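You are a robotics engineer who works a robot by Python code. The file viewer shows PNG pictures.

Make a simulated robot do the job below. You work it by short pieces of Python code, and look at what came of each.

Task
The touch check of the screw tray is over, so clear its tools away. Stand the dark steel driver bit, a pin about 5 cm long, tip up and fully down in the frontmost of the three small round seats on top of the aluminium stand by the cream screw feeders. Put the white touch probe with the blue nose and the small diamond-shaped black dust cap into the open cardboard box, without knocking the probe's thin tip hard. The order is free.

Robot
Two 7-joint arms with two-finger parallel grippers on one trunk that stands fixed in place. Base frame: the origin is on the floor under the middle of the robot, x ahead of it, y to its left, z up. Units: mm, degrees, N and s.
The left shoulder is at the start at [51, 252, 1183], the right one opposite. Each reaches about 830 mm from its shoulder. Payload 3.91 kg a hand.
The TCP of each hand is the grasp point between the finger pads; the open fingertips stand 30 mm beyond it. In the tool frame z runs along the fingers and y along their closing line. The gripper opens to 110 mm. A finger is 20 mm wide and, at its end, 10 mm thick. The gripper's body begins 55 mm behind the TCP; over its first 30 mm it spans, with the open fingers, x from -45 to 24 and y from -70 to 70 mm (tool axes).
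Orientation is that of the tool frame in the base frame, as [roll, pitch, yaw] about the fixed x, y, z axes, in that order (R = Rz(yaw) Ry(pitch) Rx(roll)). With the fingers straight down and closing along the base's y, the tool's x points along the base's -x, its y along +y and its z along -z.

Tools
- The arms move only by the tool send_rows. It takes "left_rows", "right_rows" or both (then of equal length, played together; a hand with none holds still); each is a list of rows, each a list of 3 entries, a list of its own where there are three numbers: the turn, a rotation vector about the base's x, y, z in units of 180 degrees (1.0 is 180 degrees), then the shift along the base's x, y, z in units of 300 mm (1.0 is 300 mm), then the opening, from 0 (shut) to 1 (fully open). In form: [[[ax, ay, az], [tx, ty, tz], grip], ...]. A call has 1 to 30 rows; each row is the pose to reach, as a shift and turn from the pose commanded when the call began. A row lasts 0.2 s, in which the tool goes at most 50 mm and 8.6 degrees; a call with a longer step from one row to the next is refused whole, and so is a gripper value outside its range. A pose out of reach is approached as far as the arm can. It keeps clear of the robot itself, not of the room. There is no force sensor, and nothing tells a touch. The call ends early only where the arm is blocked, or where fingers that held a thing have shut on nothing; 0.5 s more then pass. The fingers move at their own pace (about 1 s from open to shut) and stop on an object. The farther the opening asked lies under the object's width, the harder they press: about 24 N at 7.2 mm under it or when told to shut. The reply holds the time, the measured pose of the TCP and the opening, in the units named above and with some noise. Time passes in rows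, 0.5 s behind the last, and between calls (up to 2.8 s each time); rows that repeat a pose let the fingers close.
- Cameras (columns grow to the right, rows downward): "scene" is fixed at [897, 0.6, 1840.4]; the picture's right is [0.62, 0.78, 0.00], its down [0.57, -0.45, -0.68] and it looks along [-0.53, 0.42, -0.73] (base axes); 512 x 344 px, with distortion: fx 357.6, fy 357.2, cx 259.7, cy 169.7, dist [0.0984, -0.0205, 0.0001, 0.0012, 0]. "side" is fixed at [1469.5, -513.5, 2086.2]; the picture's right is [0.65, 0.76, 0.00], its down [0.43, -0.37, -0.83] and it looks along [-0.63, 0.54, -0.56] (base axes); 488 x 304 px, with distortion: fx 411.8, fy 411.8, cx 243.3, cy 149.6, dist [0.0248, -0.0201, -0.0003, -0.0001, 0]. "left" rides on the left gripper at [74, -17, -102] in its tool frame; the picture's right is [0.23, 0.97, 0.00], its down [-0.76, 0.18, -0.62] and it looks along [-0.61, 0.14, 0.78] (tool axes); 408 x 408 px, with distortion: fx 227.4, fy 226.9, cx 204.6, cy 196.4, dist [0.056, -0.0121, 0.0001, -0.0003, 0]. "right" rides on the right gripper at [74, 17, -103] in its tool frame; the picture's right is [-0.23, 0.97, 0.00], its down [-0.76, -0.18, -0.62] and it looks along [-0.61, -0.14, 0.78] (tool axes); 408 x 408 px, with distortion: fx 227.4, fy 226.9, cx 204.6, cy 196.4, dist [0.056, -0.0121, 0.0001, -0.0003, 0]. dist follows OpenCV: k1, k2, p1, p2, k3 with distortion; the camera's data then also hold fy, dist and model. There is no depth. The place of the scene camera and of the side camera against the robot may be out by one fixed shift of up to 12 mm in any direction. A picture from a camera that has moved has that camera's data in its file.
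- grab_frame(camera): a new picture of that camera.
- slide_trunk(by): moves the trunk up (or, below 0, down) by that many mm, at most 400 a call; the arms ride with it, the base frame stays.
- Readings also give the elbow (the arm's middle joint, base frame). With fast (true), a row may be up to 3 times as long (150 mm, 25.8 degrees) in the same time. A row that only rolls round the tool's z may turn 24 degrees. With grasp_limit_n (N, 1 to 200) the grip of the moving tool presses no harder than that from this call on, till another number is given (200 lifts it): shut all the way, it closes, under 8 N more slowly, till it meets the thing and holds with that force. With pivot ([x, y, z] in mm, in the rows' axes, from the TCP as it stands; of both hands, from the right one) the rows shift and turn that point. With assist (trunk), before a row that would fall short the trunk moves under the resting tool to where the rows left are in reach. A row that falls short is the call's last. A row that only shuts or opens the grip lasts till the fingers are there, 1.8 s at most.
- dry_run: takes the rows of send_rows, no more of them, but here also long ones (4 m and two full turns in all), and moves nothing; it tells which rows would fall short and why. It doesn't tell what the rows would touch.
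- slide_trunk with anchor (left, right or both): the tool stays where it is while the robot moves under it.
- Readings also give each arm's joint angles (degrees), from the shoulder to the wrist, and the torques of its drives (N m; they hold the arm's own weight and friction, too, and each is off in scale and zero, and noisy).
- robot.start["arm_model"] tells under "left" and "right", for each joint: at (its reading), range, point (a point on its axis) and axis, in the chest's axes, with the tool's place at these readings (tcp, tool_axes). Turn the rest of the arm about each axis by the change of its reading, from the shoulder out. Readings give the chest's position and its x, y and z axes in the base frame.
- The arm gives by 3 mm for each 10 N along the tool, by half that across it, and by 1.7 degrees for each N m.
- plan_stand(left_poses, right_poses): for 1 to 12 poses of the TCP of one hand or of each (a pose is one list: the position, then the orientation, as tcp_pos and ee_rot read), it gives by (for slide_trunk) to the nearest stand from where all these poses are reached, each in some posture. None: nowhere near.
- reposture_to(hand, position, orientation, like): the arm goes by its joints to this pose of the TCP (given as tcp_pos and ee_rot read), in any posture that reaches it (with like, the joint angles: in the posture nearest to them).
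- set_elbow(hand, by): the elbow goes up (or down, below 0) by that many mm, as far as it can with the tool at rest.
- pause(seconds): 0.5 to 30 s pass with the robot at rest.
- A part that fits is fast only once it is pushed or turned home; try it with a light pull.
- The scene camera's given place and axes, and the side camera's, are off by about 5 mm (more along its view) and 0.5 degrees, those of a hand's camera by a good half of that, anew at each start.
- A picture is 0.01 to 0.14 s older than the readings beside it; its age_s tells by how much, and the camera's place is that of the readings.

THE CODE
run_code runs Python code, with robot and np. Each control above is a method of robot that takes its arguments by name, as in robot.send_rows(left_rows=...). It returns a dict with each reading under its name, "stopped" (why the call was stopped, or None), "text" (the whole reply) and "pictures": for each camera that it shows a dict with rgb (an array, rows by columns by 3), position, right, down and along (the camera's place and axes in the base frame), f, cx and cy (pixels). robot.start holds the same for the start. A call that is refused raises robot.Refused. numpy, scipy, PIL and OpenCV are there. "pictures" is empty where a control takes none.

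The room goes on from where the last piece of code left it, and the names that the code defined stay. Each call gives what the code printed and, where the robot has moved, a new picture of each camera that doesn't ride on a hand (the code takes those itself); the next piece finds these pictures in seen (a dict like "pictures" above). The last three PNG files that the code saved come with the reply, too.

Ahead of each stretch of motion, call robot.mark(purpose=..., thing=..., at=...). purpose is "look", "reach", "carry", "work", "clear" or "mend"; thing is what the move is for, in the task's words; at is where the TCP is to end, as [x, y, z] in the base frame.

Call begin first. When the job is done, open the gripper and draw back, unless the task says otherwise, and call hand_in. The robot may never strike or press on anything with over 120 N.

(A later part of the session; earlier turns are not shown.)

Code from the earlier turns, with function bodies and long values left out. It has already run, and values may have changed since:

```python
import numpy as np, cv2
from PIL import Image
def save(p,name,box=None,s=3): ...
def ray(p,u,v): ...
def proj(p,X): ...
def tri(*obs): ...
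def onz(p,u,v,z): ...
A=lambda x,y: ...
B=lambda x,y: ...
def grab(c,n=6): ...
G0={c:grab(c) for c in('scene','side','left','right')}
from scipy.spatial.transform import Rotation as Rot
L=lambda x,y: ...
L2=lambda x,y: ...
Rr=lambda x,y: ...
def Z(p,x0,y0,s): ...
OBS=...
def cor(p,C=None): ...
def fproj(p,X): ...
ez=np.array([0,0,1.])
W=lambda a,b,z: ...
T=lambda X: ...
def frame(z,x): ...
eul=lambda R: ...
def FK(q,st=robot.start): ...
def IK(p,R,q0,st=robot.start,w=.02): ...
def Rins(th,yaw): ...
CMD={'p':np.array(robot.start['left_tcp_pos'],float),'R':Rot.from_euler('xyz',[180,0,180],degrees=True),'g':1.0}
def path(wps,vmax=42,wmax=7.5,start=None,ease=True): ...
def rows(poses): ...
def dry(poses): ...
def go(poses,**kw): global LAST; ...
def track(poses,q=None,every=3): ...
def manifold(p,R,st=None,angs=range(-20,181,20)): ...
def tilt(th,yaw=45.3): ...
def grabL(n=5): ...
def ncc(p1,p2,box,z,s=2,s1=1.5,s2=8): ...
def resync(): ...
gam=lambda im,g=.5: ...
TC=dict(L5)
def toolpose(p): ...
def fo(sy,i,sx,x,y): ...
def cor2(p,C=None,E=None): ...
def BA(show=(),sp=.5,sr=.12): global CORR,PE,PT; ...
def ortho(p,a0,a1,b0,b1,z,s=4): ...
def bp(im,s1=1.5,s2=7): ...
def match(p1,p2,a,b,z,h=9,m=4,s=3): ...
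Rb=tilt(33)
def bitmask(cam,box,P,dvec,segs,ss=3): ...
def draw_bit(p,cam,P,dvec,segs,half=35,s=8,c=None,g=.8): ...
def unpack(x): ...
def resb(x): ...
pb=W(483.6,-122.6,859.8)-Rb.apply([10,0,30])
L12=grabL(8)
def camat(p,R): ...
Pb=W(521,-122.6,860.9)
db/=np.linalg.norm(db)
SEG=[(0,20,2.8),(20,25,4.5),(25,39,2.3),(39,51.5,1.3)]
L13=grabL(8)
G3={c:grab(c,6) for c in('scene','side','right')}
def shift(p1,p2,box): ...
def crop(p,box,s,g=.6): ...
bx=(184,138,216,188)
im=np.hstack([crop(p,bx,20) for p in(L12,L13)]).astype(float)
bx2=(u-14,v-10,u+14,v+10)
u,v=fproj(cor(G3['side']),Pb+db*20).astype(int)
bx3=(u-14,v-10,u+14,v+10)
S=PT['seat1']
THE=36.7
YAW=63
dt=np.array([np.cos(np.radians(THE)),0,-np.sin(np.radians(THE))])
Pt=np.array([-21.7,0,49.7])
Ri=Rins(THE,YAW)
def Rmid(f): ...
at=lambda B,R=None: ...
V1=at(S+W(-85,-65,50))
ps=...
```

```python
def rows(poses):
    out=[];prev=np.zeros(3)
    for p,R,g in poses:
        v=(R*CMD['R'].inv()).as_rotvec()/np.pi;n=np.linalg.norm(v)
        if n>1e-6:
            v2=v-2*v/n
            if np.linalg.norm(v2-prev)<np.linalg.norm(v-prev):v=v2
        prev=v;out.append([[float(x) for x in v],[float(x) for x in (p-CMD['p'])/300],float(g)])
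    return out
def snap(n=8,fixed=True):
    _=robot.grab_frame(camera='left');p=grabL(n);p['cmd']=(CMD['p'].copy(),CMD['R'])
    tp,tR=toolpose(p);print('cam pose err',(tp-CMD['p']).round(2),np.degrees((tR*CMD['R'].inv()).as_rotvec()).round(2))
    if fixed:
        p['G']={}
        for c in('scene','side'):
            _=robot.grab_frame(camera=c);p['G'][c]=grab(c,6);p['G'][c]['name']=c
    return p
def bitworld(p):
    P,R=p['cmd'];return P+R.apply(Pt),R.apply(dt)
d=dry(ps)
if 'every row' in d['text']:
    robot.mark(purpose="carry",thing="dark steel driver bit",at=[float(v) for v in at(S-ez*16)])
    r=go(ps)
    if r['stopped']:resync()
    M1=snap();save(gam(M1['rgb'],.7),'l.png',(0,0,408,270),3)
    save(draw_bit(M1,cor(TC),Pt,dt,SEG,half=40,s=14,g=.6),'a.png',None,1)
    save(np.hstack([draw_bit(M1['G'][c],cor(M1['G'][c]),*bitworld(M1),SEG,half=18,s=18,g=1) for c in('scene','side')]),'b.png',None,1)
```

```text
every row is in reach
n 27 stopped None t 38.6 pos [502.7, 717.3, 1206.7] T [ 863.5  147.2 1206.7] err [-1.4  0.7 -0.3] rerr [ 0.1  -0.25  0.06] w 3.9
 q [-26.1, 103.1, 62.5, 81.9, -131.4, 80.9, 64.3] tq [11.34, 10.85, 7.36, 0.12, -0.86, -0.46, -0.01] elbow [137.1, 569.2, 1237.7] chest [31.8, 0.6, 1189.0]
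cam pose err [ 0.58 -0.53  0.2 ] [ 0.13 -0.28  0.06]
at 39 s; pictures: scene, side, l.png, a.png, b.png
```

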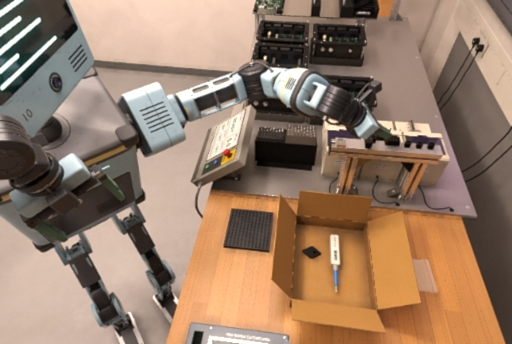

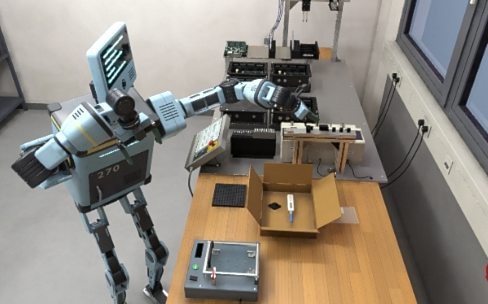

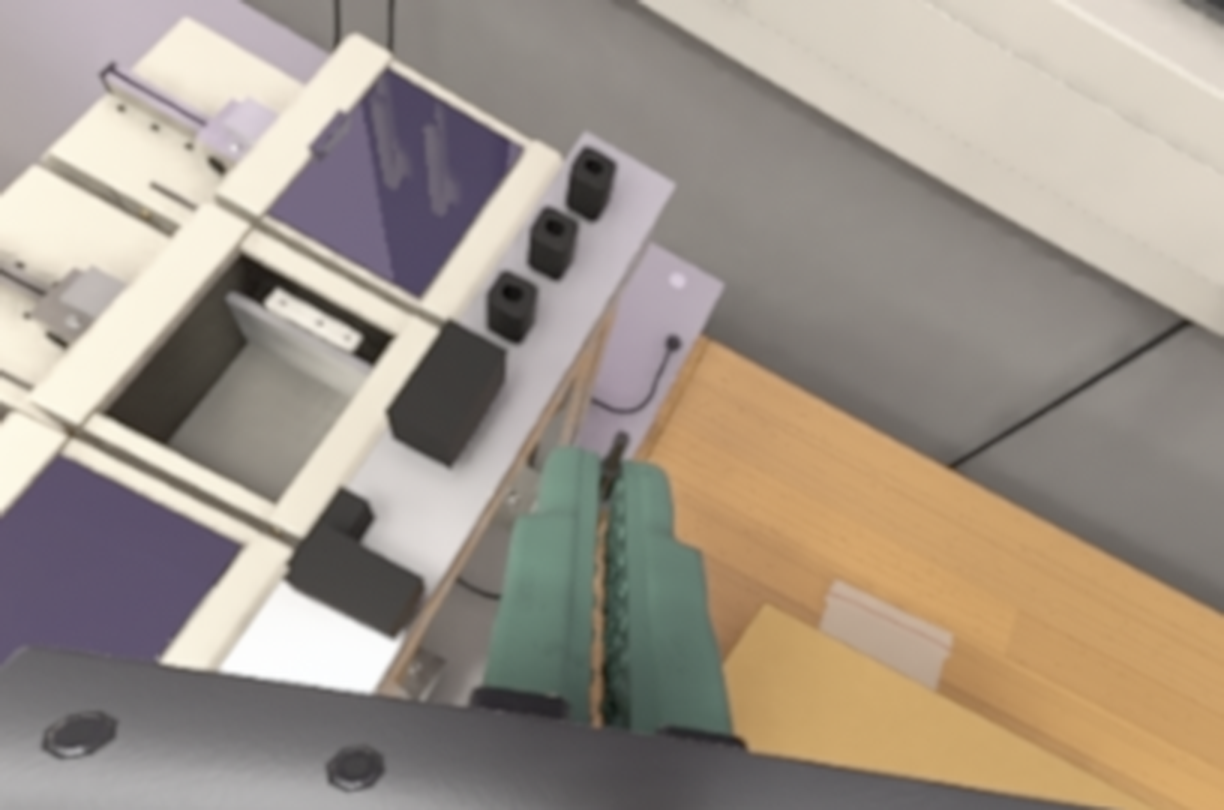

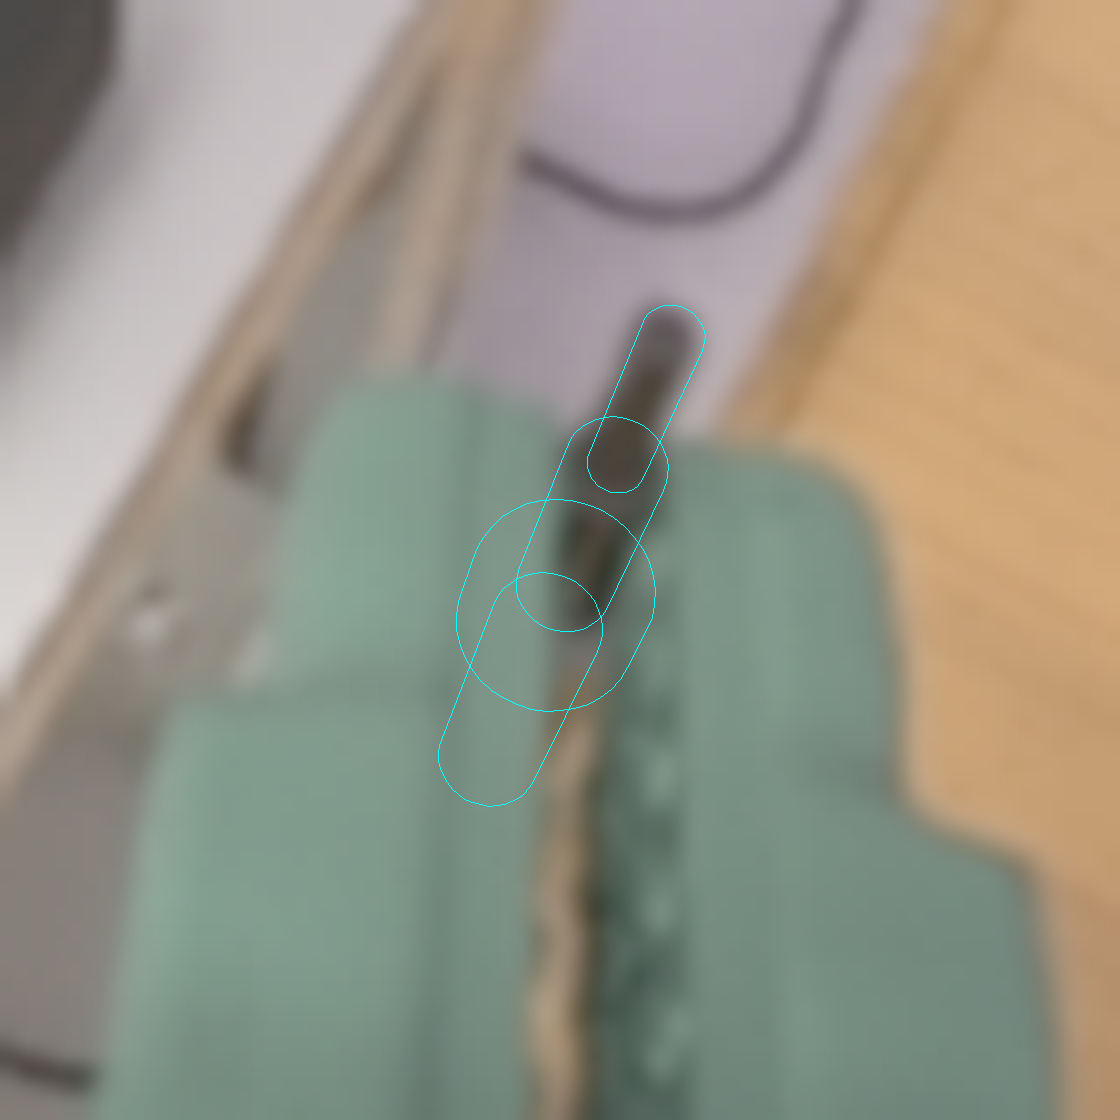

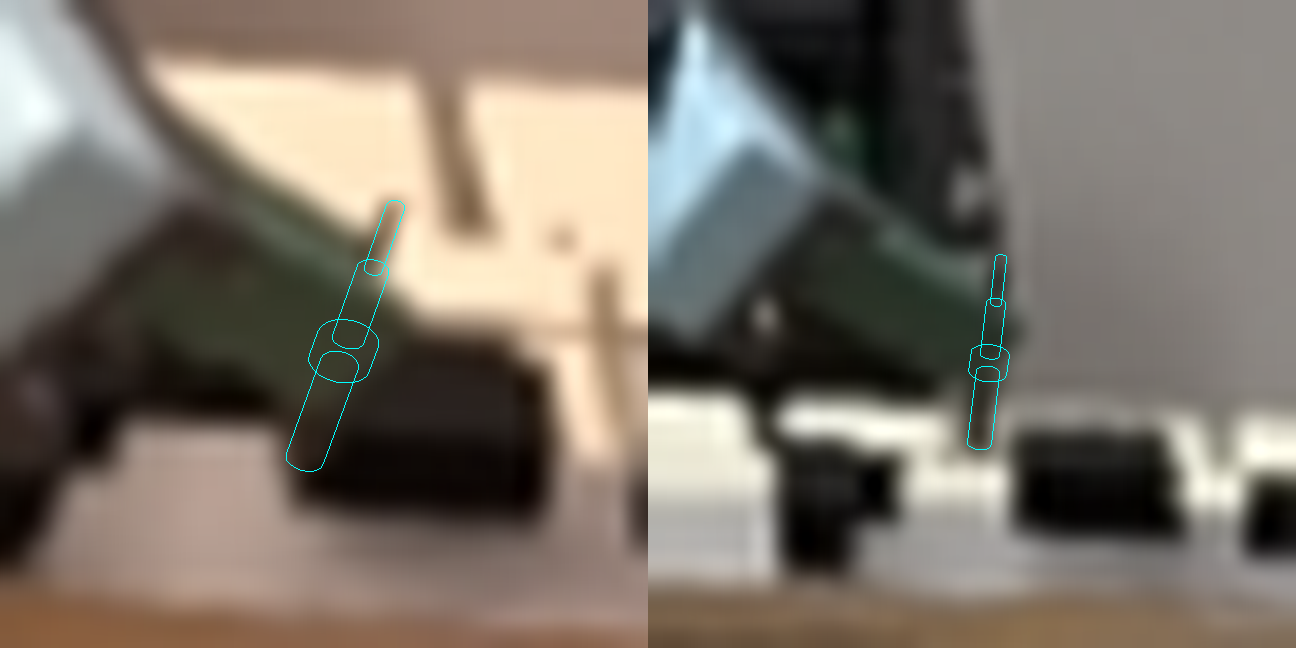

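```python
save(crop(M1,(125,38,230,160),10,.6),'a.png',None,1);zm1=Z(M1,125,38,10)
save(crop(M1,(155,84,187,118),28,.55),'b.png',None,1);zs1=Z(M1,155,84,28)
for k in('seat1','seat2','seat3','stand NR'): print(k,(fproj(cor(M1),PT[k])-[125,38]+.5)*10)
```

```text
seat1 [429.9383728  597.53891269]
seat2 [570.6531381  384.46005556]
seat3 [698.17650881 175.15477912]
stand NR [937.6721512  234.66898367]
at 39 s; pictures: a.png, b.png
```

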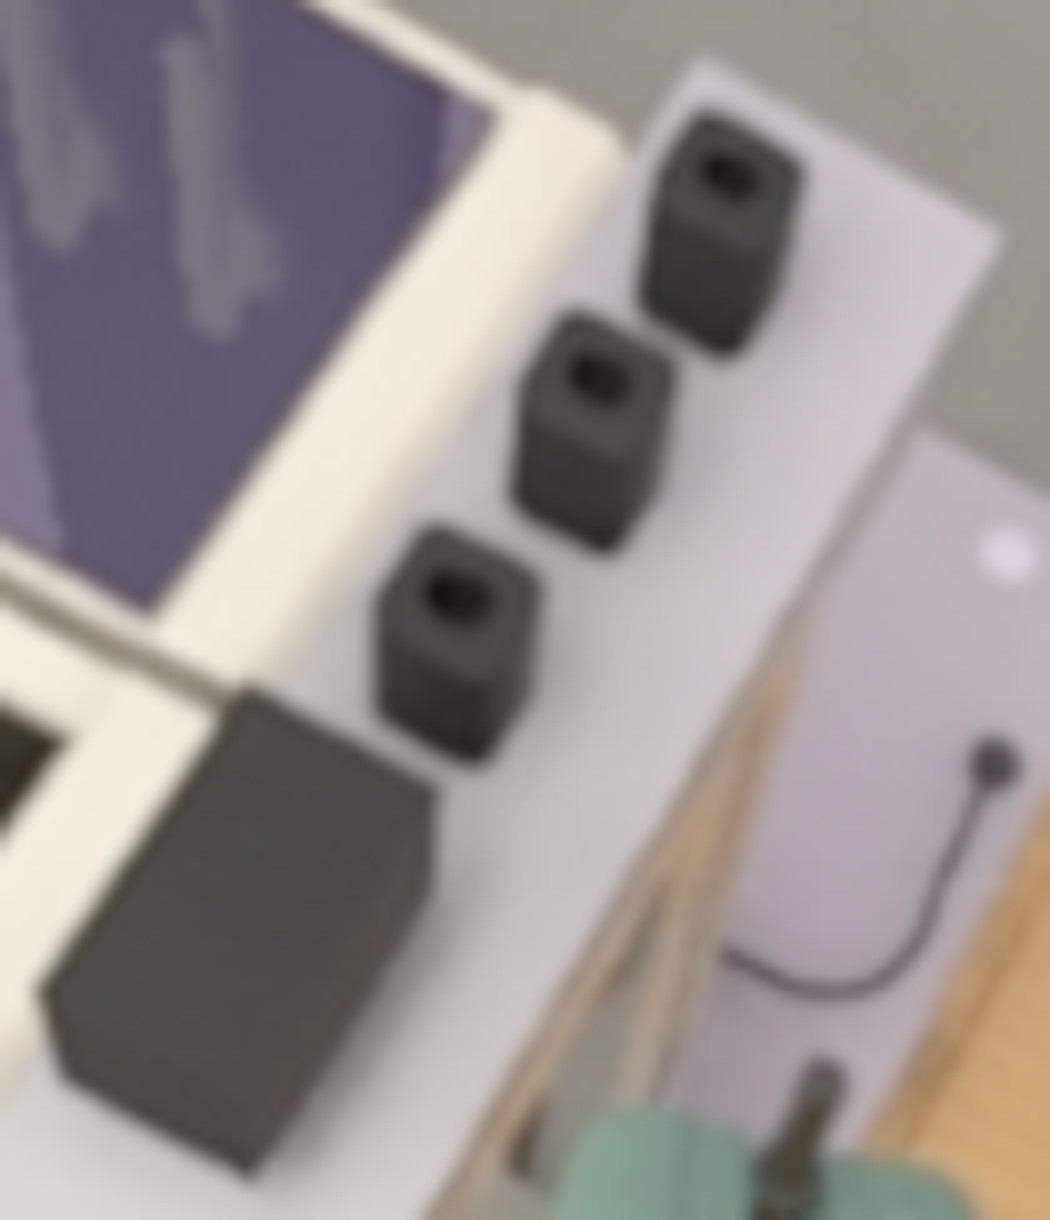

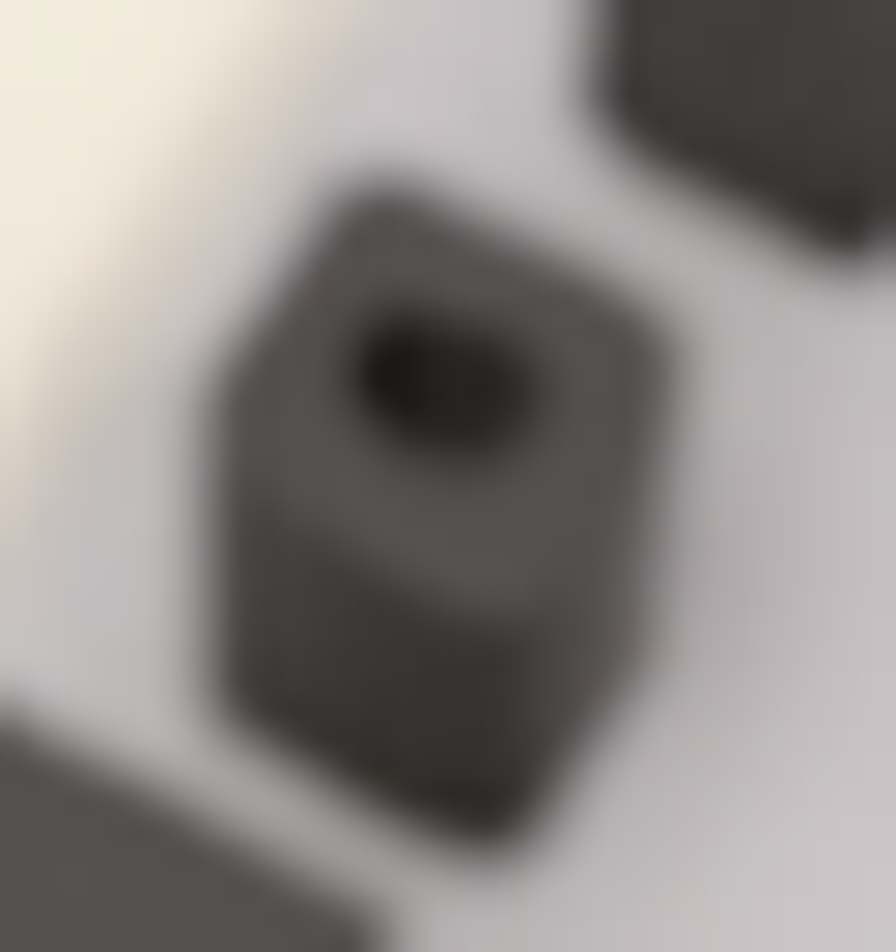

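```python
def holec(p,u,v,r=4.2):
    g=p['rgb'].mean(2);yy,xx=np.mgrid[:g.shape[0],:g.shape[1]]
    for _ in range(8):
        d=np.hypot(xx-u,(yy-v)*1.08);top=np.median(g[(d>r)&(d<r+1.2)]);lo=np.percentile(g[d<r*.6],50)
        w=np.clip((top-g)/(top-lo),0,.8)*np.clip(r+1-d,0,1);w=np.clip(w-.15,0,1);u,v=(w*xx).sum()/w.sum(),(w*yy).sum()/w.sum()
    return p,u,v
for k,xy in(('seat1',(459,597)),('seat2',(599,379)),('seat3',(729,174))):
    o=holec(*zm1(*xy),r=3.8);print(o[1:],zm1(*xy)[1:]);OBS[k].append(o)
OBS['stand NR'].append(zm1(1005,233));OBS['tscrew2'].append(zm1(1007,553));OBS['plug3'].append(zm1(994,764))
BA(show=['seat1','seat2','seat3','stand NR','tscrew2','plug3'],sp=.7,sr=.1)
S=PT['seat1']
for n,xy in dict(a=(246,680),b=(438,792),c=(38,993)).items(): print(n,[T(onz(cor2(M1),*zm1(*xy)[1:],z)) for z in(1105,1110,1115)])
for n,xy in dict(b=(434,885),c=(62,1078),d=(252,1183),s=(474,775)).items(): print(n,T(onz(cor2(M1),*zm1(*xy)[1:],PT['stand NR'][2])))
V2=at(S+W(-6,-31,16));c=camat(V2,Ri);print((fproj(c,S)+.5)*3)
```

```text
(np.float64(170.2441144278445), np.float64(97.3005543777471)) (170.45, 97.25)
(np.float64(184.35416539529922), np.float64(75.42355848766586)) (184.45, 75.45)
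(np.float64(197.38224479521807), np.float64(55.16074762781746)) (197.45, 54.95)
scene [  0.43  -0.15  -0.2   -7.45  -3.29 -12.21] [0.18 0.14 0.11 2.96 3.59 1.73]
side [ 0.03  0.32  0.41 -0.7  -0.08  2.88] [0.15 0.13 0.13 4.34 4.74 3.19]
left [ 0.21  0.11  0.1   2.41 -1.93  2.88] [0.1  0.11 0.09 0.34 0.31 0.42]
right [-0.12  0.05  0.19  2.45  0.92  3.61] [0.18 0.19 0.16 2.03 1.98 1.84]
 pose [ 209.8  299.1 1379.6] [0.09 0.01 0.08 0.05 0.63 0.02]
 pose [ 507.7  253.1 1022.4] [-0.04 -0.03 -0.06  0.34 -0.84  0.03]
 pose [ 512.1  253.6 1009.4] [ 0.02  0.1  -0.03 -0.1  -0.27  0.56]
 pose [536.2 274.5 928. ] [ 0.    0.01 -0.   -0.5   0.18  0.35]
 pose [ 334.8  386.1 1059.1] [ 0.05 -0.07  0.06  1.11  0.24  0.49]
 pose [338.7 386.8 907. ] [-0.01 -0.05  0.02  1.96 -0.29 -0.1 ]
 pose [421.2 251.6 930.9] [-0.02  0.03  0.02 -1.8  -0.1  -0.46]
 pose [ 502.7  717.3 1206.7] [-0.01  0.04  0.04 -0.5   0.03 -0.39]
 pose [560.6 232.4 899.5] [ 0.01  0.01  0.02 -0.41  0.27 -0.44]
plug3 [705.  951.6 871.7] [1172.3  168.2  871.7] [1.3 2.3 2.8] [0.1, 0.3, 0.2]
tscrew2 [ 729.5 1006.5  868.3] [1228.5  189.5  868.3] [1.4 2.5 2.8] [0.1, 0.1, 0.0]
seat1 [ 531.9  846.1 1109.8] [ 975.5  217.1 1109.8] [0.9 1.6 1.8] [0.1, 0.2, 0.1]
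seat2 [ 555.3  869.5 1109.9] [1008.7  216.9 1109.9] [0.9 1.7 1.8] [0.2, 0.1, 0.1]
seat3 [ 578.8  893.  1109.8] [1041.8  216.7 1109.8] [1.  1.9 1.8] [0.1, 0.2, 0.0]
stand NR [ 620.7  896.9 1091. ] [1074.2  189.7 1091. ] [1.1 1.6 1.5] [0.8, 0.1, 0.4]
a [array([ 957.2,  232.4, 1105. ]), array([ 954.3,  230.5, 1110. ]), array([ 951.3,  228.7, 1115. ])]
b [array([ 956.5,  209.3, 1105. ]), array([ 953.5,  207.9, 1110. ]), array([ 950.6,  206.6, 1115. ])]
c [array([ 914.4,  232.1, 1105. ]), array([ 912.4,  230.3, 1110. ]), array([ 910.3,  228.4, 1115. ])]
b [ 954.2  208.1 1091. ]
c [ 912.7  230.4 1091. ]
d [ 912.1  207.8 1091. ]
s [ 969.   210.7 1091. ]
[487.95098564 478.04769561]
at 39 s; pictures: none, as the robot has not moved
```

```python
ps=path([(V2,Ri,0)],vmax=32);d=dry(ps+[(at(S+ez*5),Ri,0),(at(S-ez*18),Ri,0)])
if 'every row' in d['text']:
    r=go(ps)
    if r['stopped']:resync()
    M2=snap();save(gam(M2['rgb'],.7),'l.png',(0,0,408,270),3)
    save(crop(M2,(115,70,235,200),9,.6),'a.png',None,1);zm2=Z(M2,115,70,9)
    save(np.hstack([draw_bit(M2['G'][c],cor(M2['G'][c]),*bitworld(M2),SEG,half=18,s=18,g=1) for c in('scene','side')]),'b.png',None,1)
    for k in('seat1','seat2','seat3','stand NR'): print(k,(fproj(cor(M2),PT[k])-[115,70]+.5)*9)
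```

```text
every row is in reach
n 4 stopped None t 39.8 pos [536.7, 796.4, 1172.2] T [ 943.6  178.7 1172.2] err [-0.8  0.3 -0.7] rerr [ 0.12 -0.2   0.04] w 3.9
 q [-37.3, 110.8, 62.8, 56.4, -124.5, 62.9, 56.3] tq [14.23, 8.73, 5.79, -0.71, -0.74, -0.6, 0.05] elbow [180.5, 552.9, 1241.1] chest [31.7, 0.6, 1189.2]
cam pose err [ 0.91 -0.83  0.84] [ 0.16 -0.15  0.04]
seat1 [415.91621258 804.38165647]
seat2 [579.49725854 534.56726067]
seat3 [727.50449942 288.11182575]
stand NR [1028.98861444  301.34794444]
at 40 s; pictures: scene, side, l.png, a.png, b.png
```

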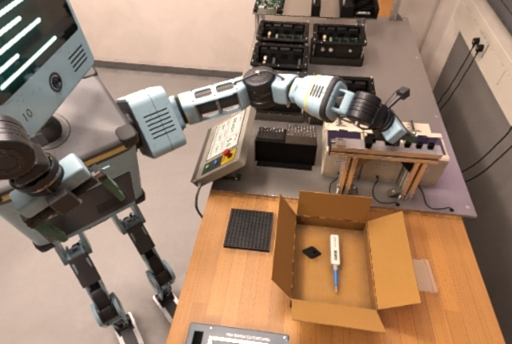

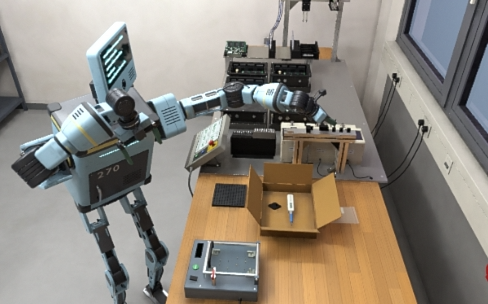

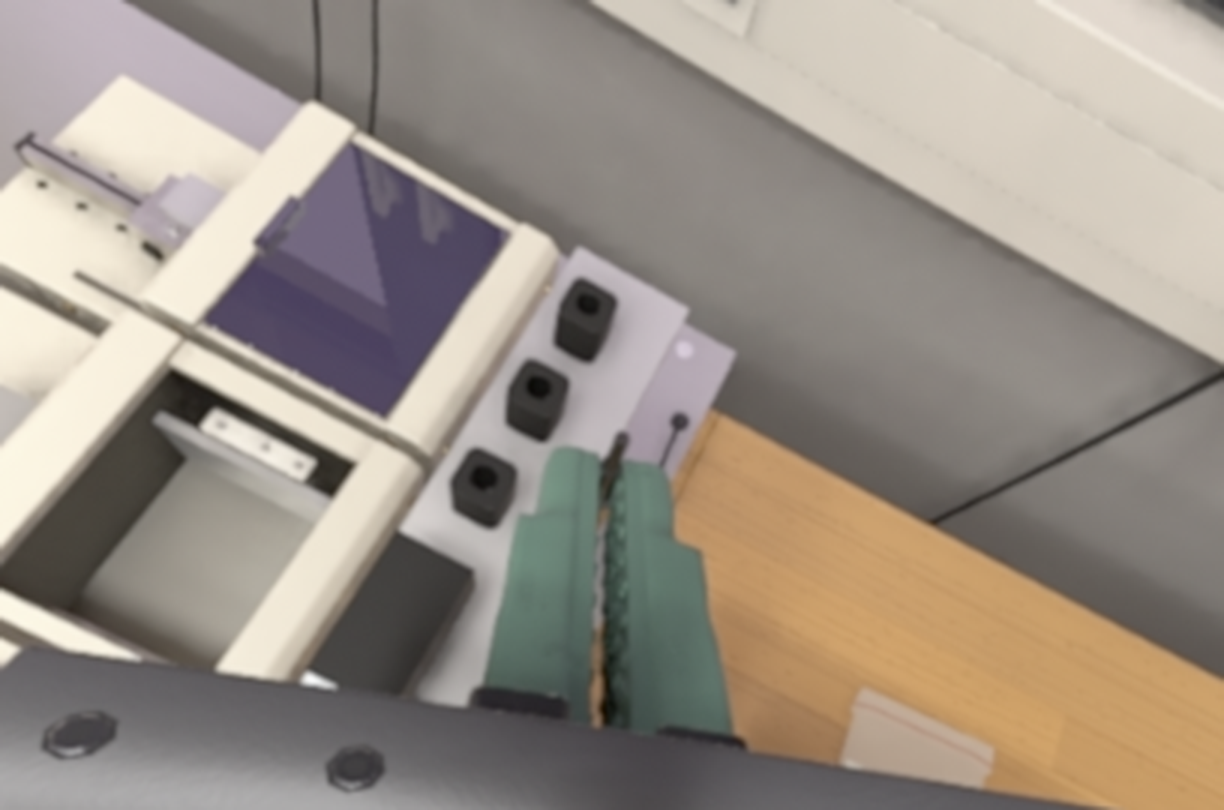

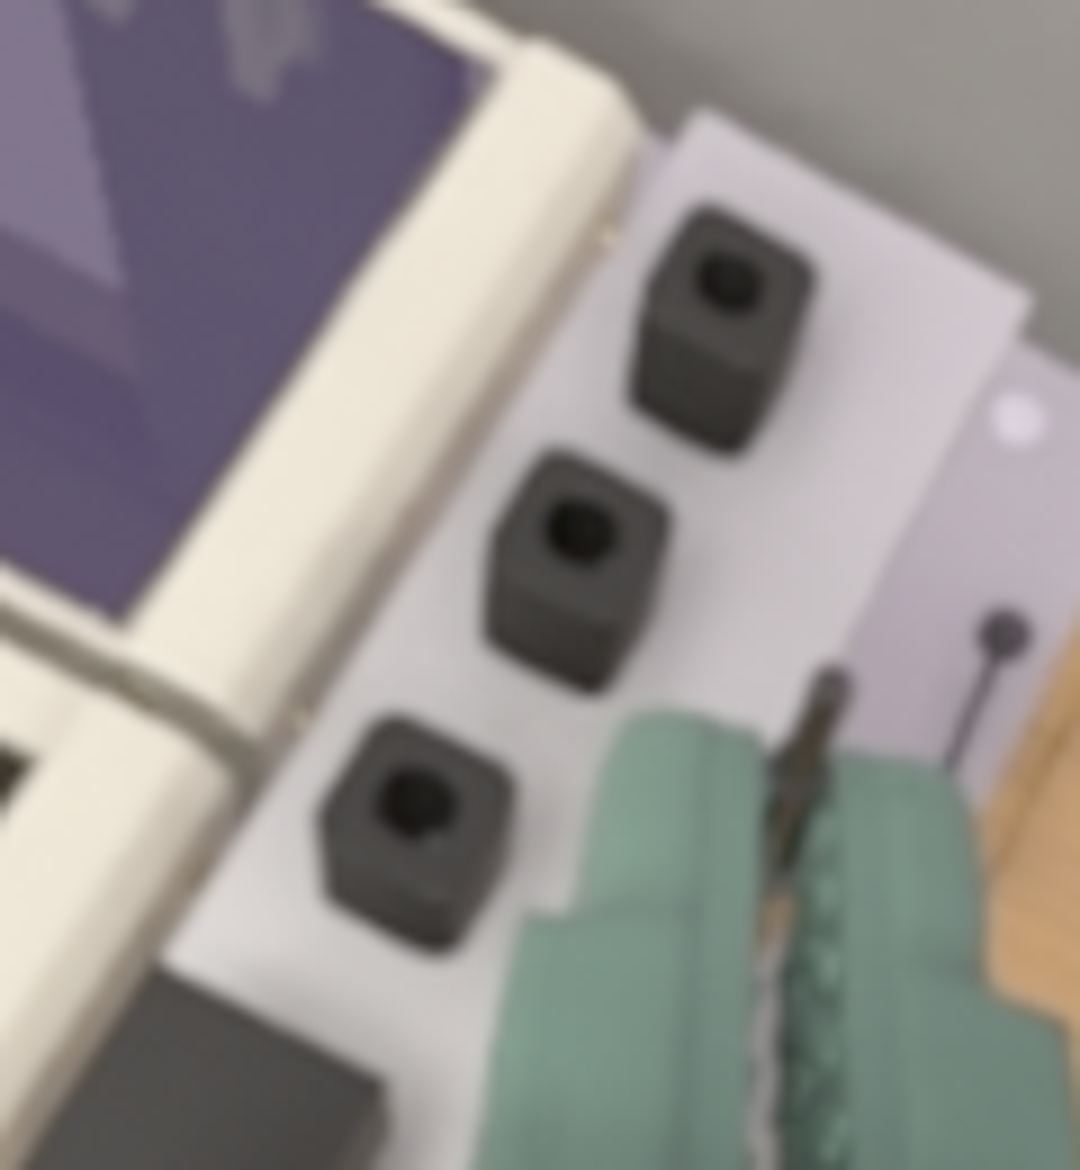

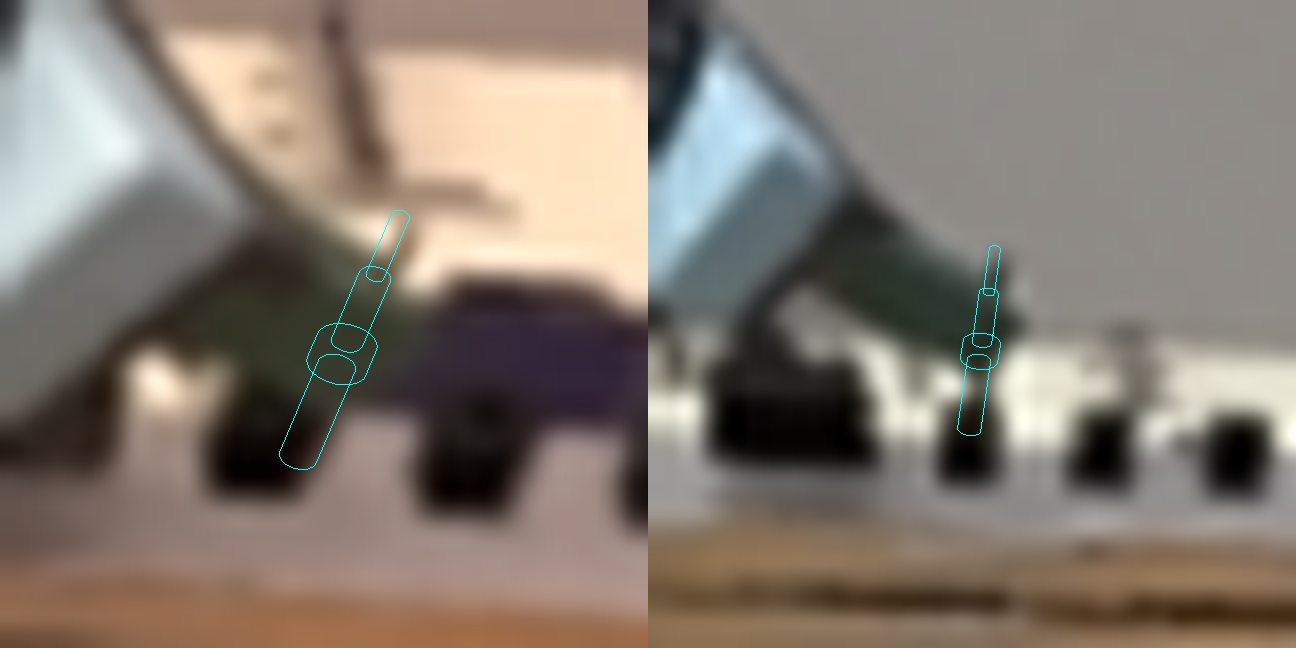

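```python
for k,xy in(('seat1',(417,802)),('seat2',(581,530)),('seat3',(729,284))):
    o=holec(*zm2(*xy),r=5);print(o[1:],zm2(*xy)[1:]);OBS[k].append(o)
OBS['stand NR'].append(zm2(1036,296));OBS['tscrew2'].append(zm2(1017,418));OBS['plug3'].append(zm2(1004,635))
OBS['stand FR']=[zm1(704,55),zm2(703,103)];OBS['blkA']=[zm1(246,680),zm2(160,962)]
BA(show=['seat1','seat2','seat3','stand NR','stand FR','blkA','tscrew2','plug3'],sp=.7,sr=.1)
def meanpose(p):
    tp,tR=toolpose(p);return (tp+p['tcp']+p['cmd'][0])/3,Rot.concatenate([tR,p['R']]).mean()
for nm,fn in(('cmd+R',lambda p:(p['cmd'][0],meanpose(p)[1])),('cam',toolpose),('tcp',lambda p:(p['tcp'],p['R'])),('mean',meanpose)):
    out=[]
    for k in('seat1','seat2','seat3','tscrew2'):
        X,e=tri(*[(camat(*fn(p)),u,v) for p,u,v in OBS[k][-2:]]);out.append((T(X).tolist(),e[0]))
        if k=='seat1': P,R=fn(M2);rel=T(X-P-R.apply(Pt))
    print(nm,out,'hole - butt',rel)
c=cor2(M2);Mw=np.stack([c['right'],c['down'],c['along']],1);ct=cor(TC);R=Rot.from_matrix(Mw@np.stack([ct['right'],ct['down'],ct['along']],1).T);P=c['position']-R.apply(ct['position'])
print('BA hole - butt',T(PT['seat1']-P-R.apply(Pt)),P-M2['cmd'][0])
save(draw_bit(M2,cor(TC),Pt,dt,SEG,half=24,s=24,g=.7),'a.png',None,1)
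save(gam(ortho(M2,960,992,201,233,PT['seat1'][2],25),.55),'b.png',None,1)
```

```text
(np.float64(160.65570339014653), np.float64(158.80708518256068)) (160.88888888888889, 158.66666666666669)
(np.float64(178.97171492922914), np.float64(128.68461543285048)) (179.11111111111111, 128.44444444444446)
(np.float64(195.4735447122499), np.float64(101.08785770142714)) (195.55555555555554, 101.11111111111111)
scene [  0.43  -0.14  -0.21  -7.62  -3.35 -12.37] [0.18 0.14 0.1  2.86 3.58 1.59]
side [ 0.03  0.33  0.4  -0.82 -0.04  2.58] [0.15 0.13 0.12 4.28 4.73 2.94]
left [ 0.21  0.12  0.1   2.39 -1.92  2.89] [0.1  0.1  0.09 0.34 0.3  0.41]
right [-0.11  0.05  0.19  2.43  0.93  3.57] [0.18 0.19 0.16 2.03 1.98 1.83]
 pose [ 209.8  299.1 1379.6] [0.09 0.01 0.08 0.05 0.6  0.05]
 pose [ 507.7  253.1 1022.4] [-0.04 -0.03 -0.06  0.35 -0.84  0.03]
 pose [ 512.1  253.6 1009.4] [ 0.02  0.1  -0.03 -0.1  -0.27  0.56]
 pose [536.2 274.5 928. ] [ 0.    0.01 -0.   -0.5   0.19  0.35]
 pose [ 334.8  386.1 1059.1] [ 0.05 -0.07  0.06  1.11  0.26  0.51]
 pose [338.7 386.8 907. ] [-0.01 -0.05  0.02  1.96 -0.28 -0.09]
 pose [421.2 251.6 930.9] [-0.02  0.03  0.02 -1.81 -0.1  -0.46]
 pose [ 502.7  717.3 1206.7] [ 0.    0.04  0.04 -0.43  0.   -0.25]
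 pose [ 536.7  796.4 1172.2] [-0.01  0.01 -0.01 -0.06  0.01 -0.2 ]
 pose [560.6 232.4 899.5] [ 0.01  0.01  0.02 -0.41  0.28 -0.44]
plug3 [705.  951.7 871.8] [1172.3  168.3  871.8] [1.1 1.7 2.4] [0.2, 0.3, 0.1, 0.1]
tscrew2 [ 729.5 1006.5  868.6] [1228.5  189.4  868.6] [1.2 2.  2.5] [0.1, 0.1, 0.0, 0.0]
seat1 [ 531.8  846.  1110.1] [ 975.4  217.  1110.1] [0.6 1.1 1.6] [0.2, 0.2, 0.1, 0.1]
seat2 [ 555.3  869.4 1110.1] [1008.6  216.8 1110.1] [0.7 1.2 1.6] [0.2, 0.1, 0.1, 0.1]
seat3 [ 578.8  893.  1110.1] [1041.9  216.7 1110.1] [0.8 1.4 1.5] [0.1, 0.2, 0.1, 0.1]
stand NR [ 621.1  896.9 1091.4] [1074.4  189.4 1091.4] [0.9 1.2 1.4] [0.9, 0.1, 0.1, 0.3]
stand FR [ 591.8  930.8 1088.7] [1077.9  234.  1088.7] [1.9 3.6 4. ] [0.1, 0.1]
blkA [ 505.9  832.8 1121.2] [ 947.8  226.2 1121.2] [0.6 1.2 2. ] [0.1, 0.1]
cmd+R [([974.7, 217.4, 1111.5], 0.5), ([1007.5, 217.0, 1111.9], 0.6), ([1041.1, 217.1, 1110.9], 0.6), ([1230.0, 189.9, 866.8], 0.6)] hole - butt [  5.   31.3 -14.4]
cam [([975.0, 216.4, 1111.4], 0.4), ([1008.1, 216.2, 1111.6], 0.4), ([1042.1, 216.4, 1110.4], 0.4), ([1230.2, 189.1, 867.3], 0.4)] hole - butt [  5.3  31.6 -15.3]
tcp [([973.9, 218.3, 1111.6], 0.1), ([1006.3, 217.8, 1112.5], 0.2), ([1039.3, 217.8, 1112.1], 0.2), ([1226.6, 190.8, 869.9], 0.2)] hole - butt [  4.5  31.4 -13.6]
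mean [([974.6, 217.4, 1111.5], 0.3), ([1007.2, 217.0, 1112.0], 0.4), ([1040.8, 217.1, 1111.1], 0.4), ([1228.9, 189.9, 868.0], 0.4)] hole - butt [  5.   31.4 -14.4]
BA hole - butt [  5.7  32.1 -16.4] [ 0.83904258 -0.83957036  0.63474559]
at 40 s; pictures: a.png, b.png
```

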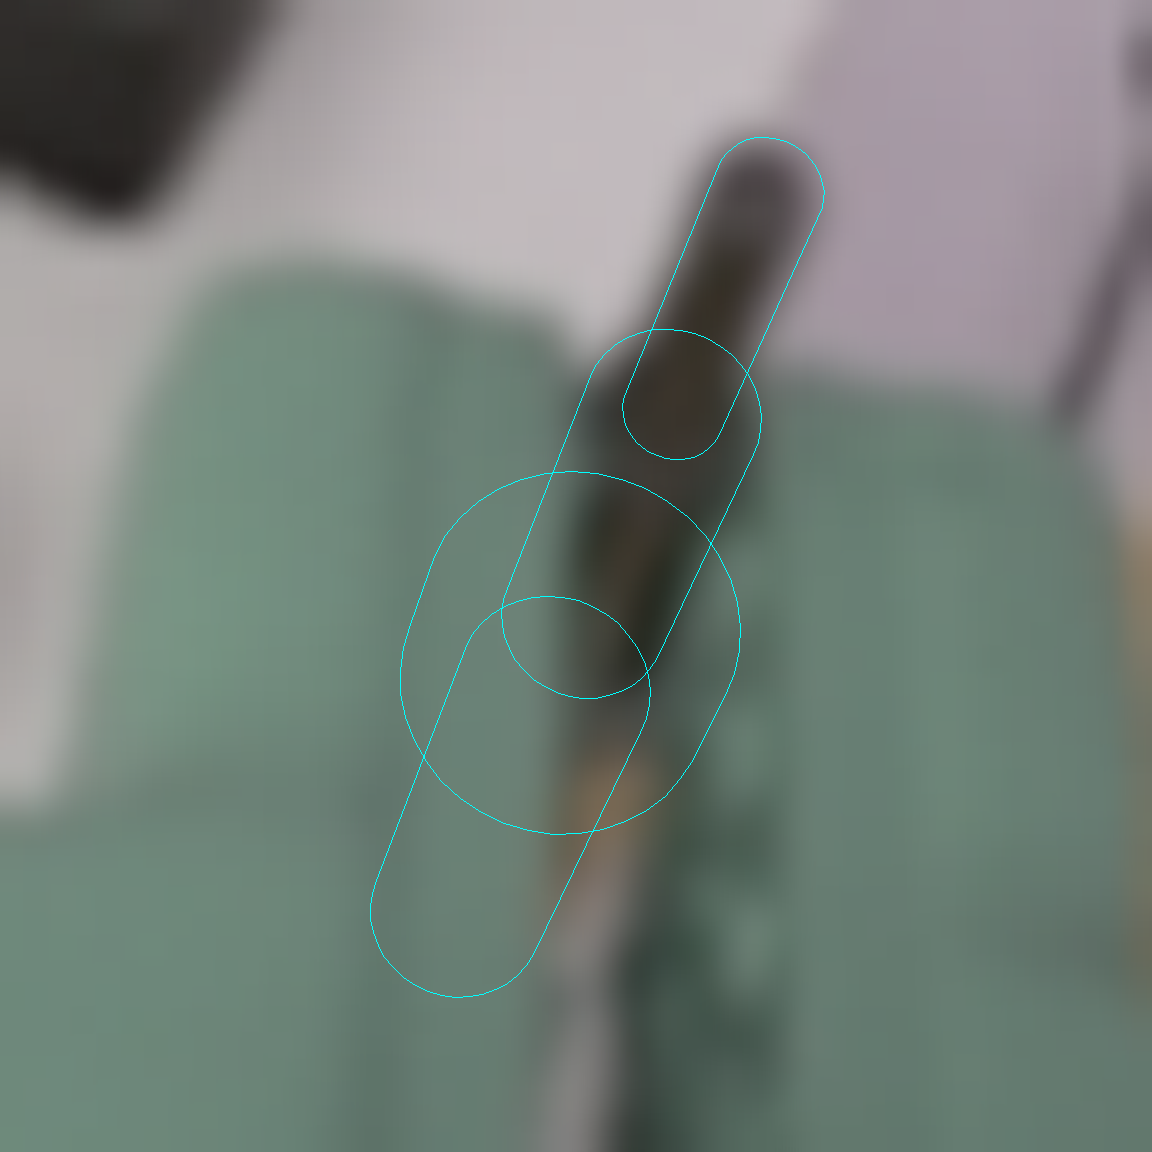

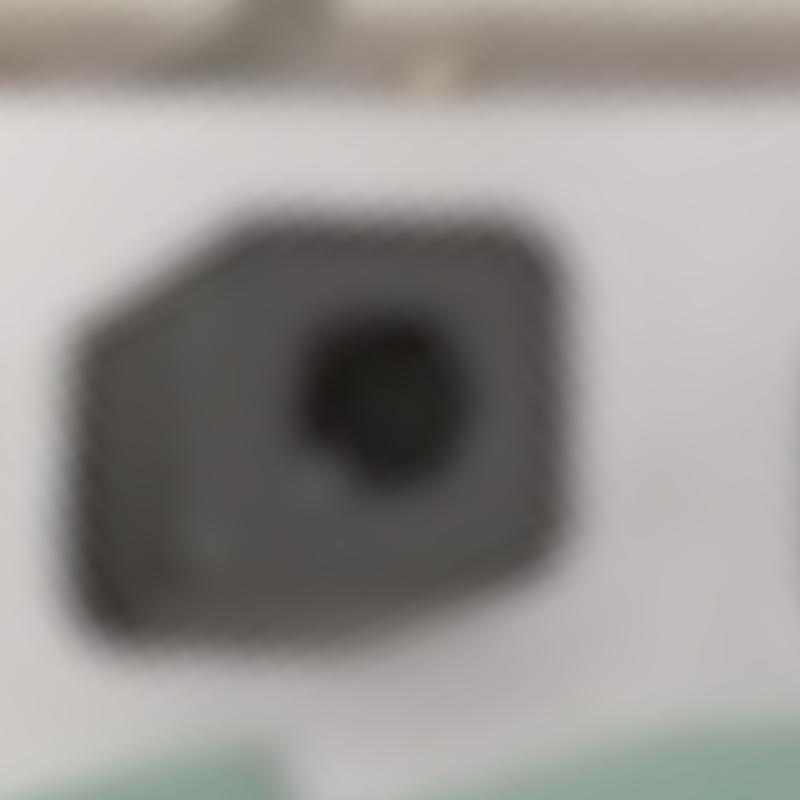

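```python
print('block',T(tri((cor2(M1),*zm1(438,792)[1:]),(cor2(M2),*zm2(388,1083)[1:]))[0]))
p0=CMD['p'].copy();H=p0+W(5.0,31.4,-15.6)
r=go([(p0+W(2,12,-3),Ri,0),(p0+W(4.4,27.5,-7.5),Ri,0),(H+ez*4.5,Ri,0)])
if r['stopped']:resync()
M3=snap();save(gam(M3['rgb'],.7),'l.png',(0,0,408,270),3)
save(crop(M3,(165,85,290,210),9,.6),'a.png',None,1);zm3=Z(M3,165,85,9)
save(np.hstack([draw_bit(M3['G'][c],cor(M3['G'][c]),*bitworld(M3),[],half=18,s=18,g=.8) for c in('scene','side')]),'b.png',None,1)
for k in('seat1','seat2','seat3','stand NR','stand FR','tscrew2'): print(k,(fproj(cor(M3),PT[k])-[165,85]+.5)*9)
```

```text
block [ 947.5  205.  1120.3]
n 3 stopped None t 40.7 pos [517.7, 822.4, 1163.1] T [ 948.7  210.5 1163.1] err [-1.   0.7  1.3] rerr [ 0.21 -0.24 -0.06] w 3.9
 q [-37.1, 108.3, 62.0, 54.9, -123.7, 59.8, 53.4] tq [12.68, 9.75, 6.12, -0.49, -0.58, -0.54, 0.05] elbow [169.7, 557.7, 1237.5] chest [31.8, 0.7, 1189.1]
cam pose err [ 1.04 -0.25 -0.66] [ 0.11 -0.18 -0.09]
seat1 [258.61122537 831.11444992]
seat2 [417.14847944 535.60230424]
seat3 [559.90221356 266.81359179]
stand NR [844.95699843 263.36742446]
stand FR [497.00936906  62.08071554]
tscrew2 [687.34586671 332.70338528]
at 41 s; pictures: scene, side, l.png, a.png, b.png
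```

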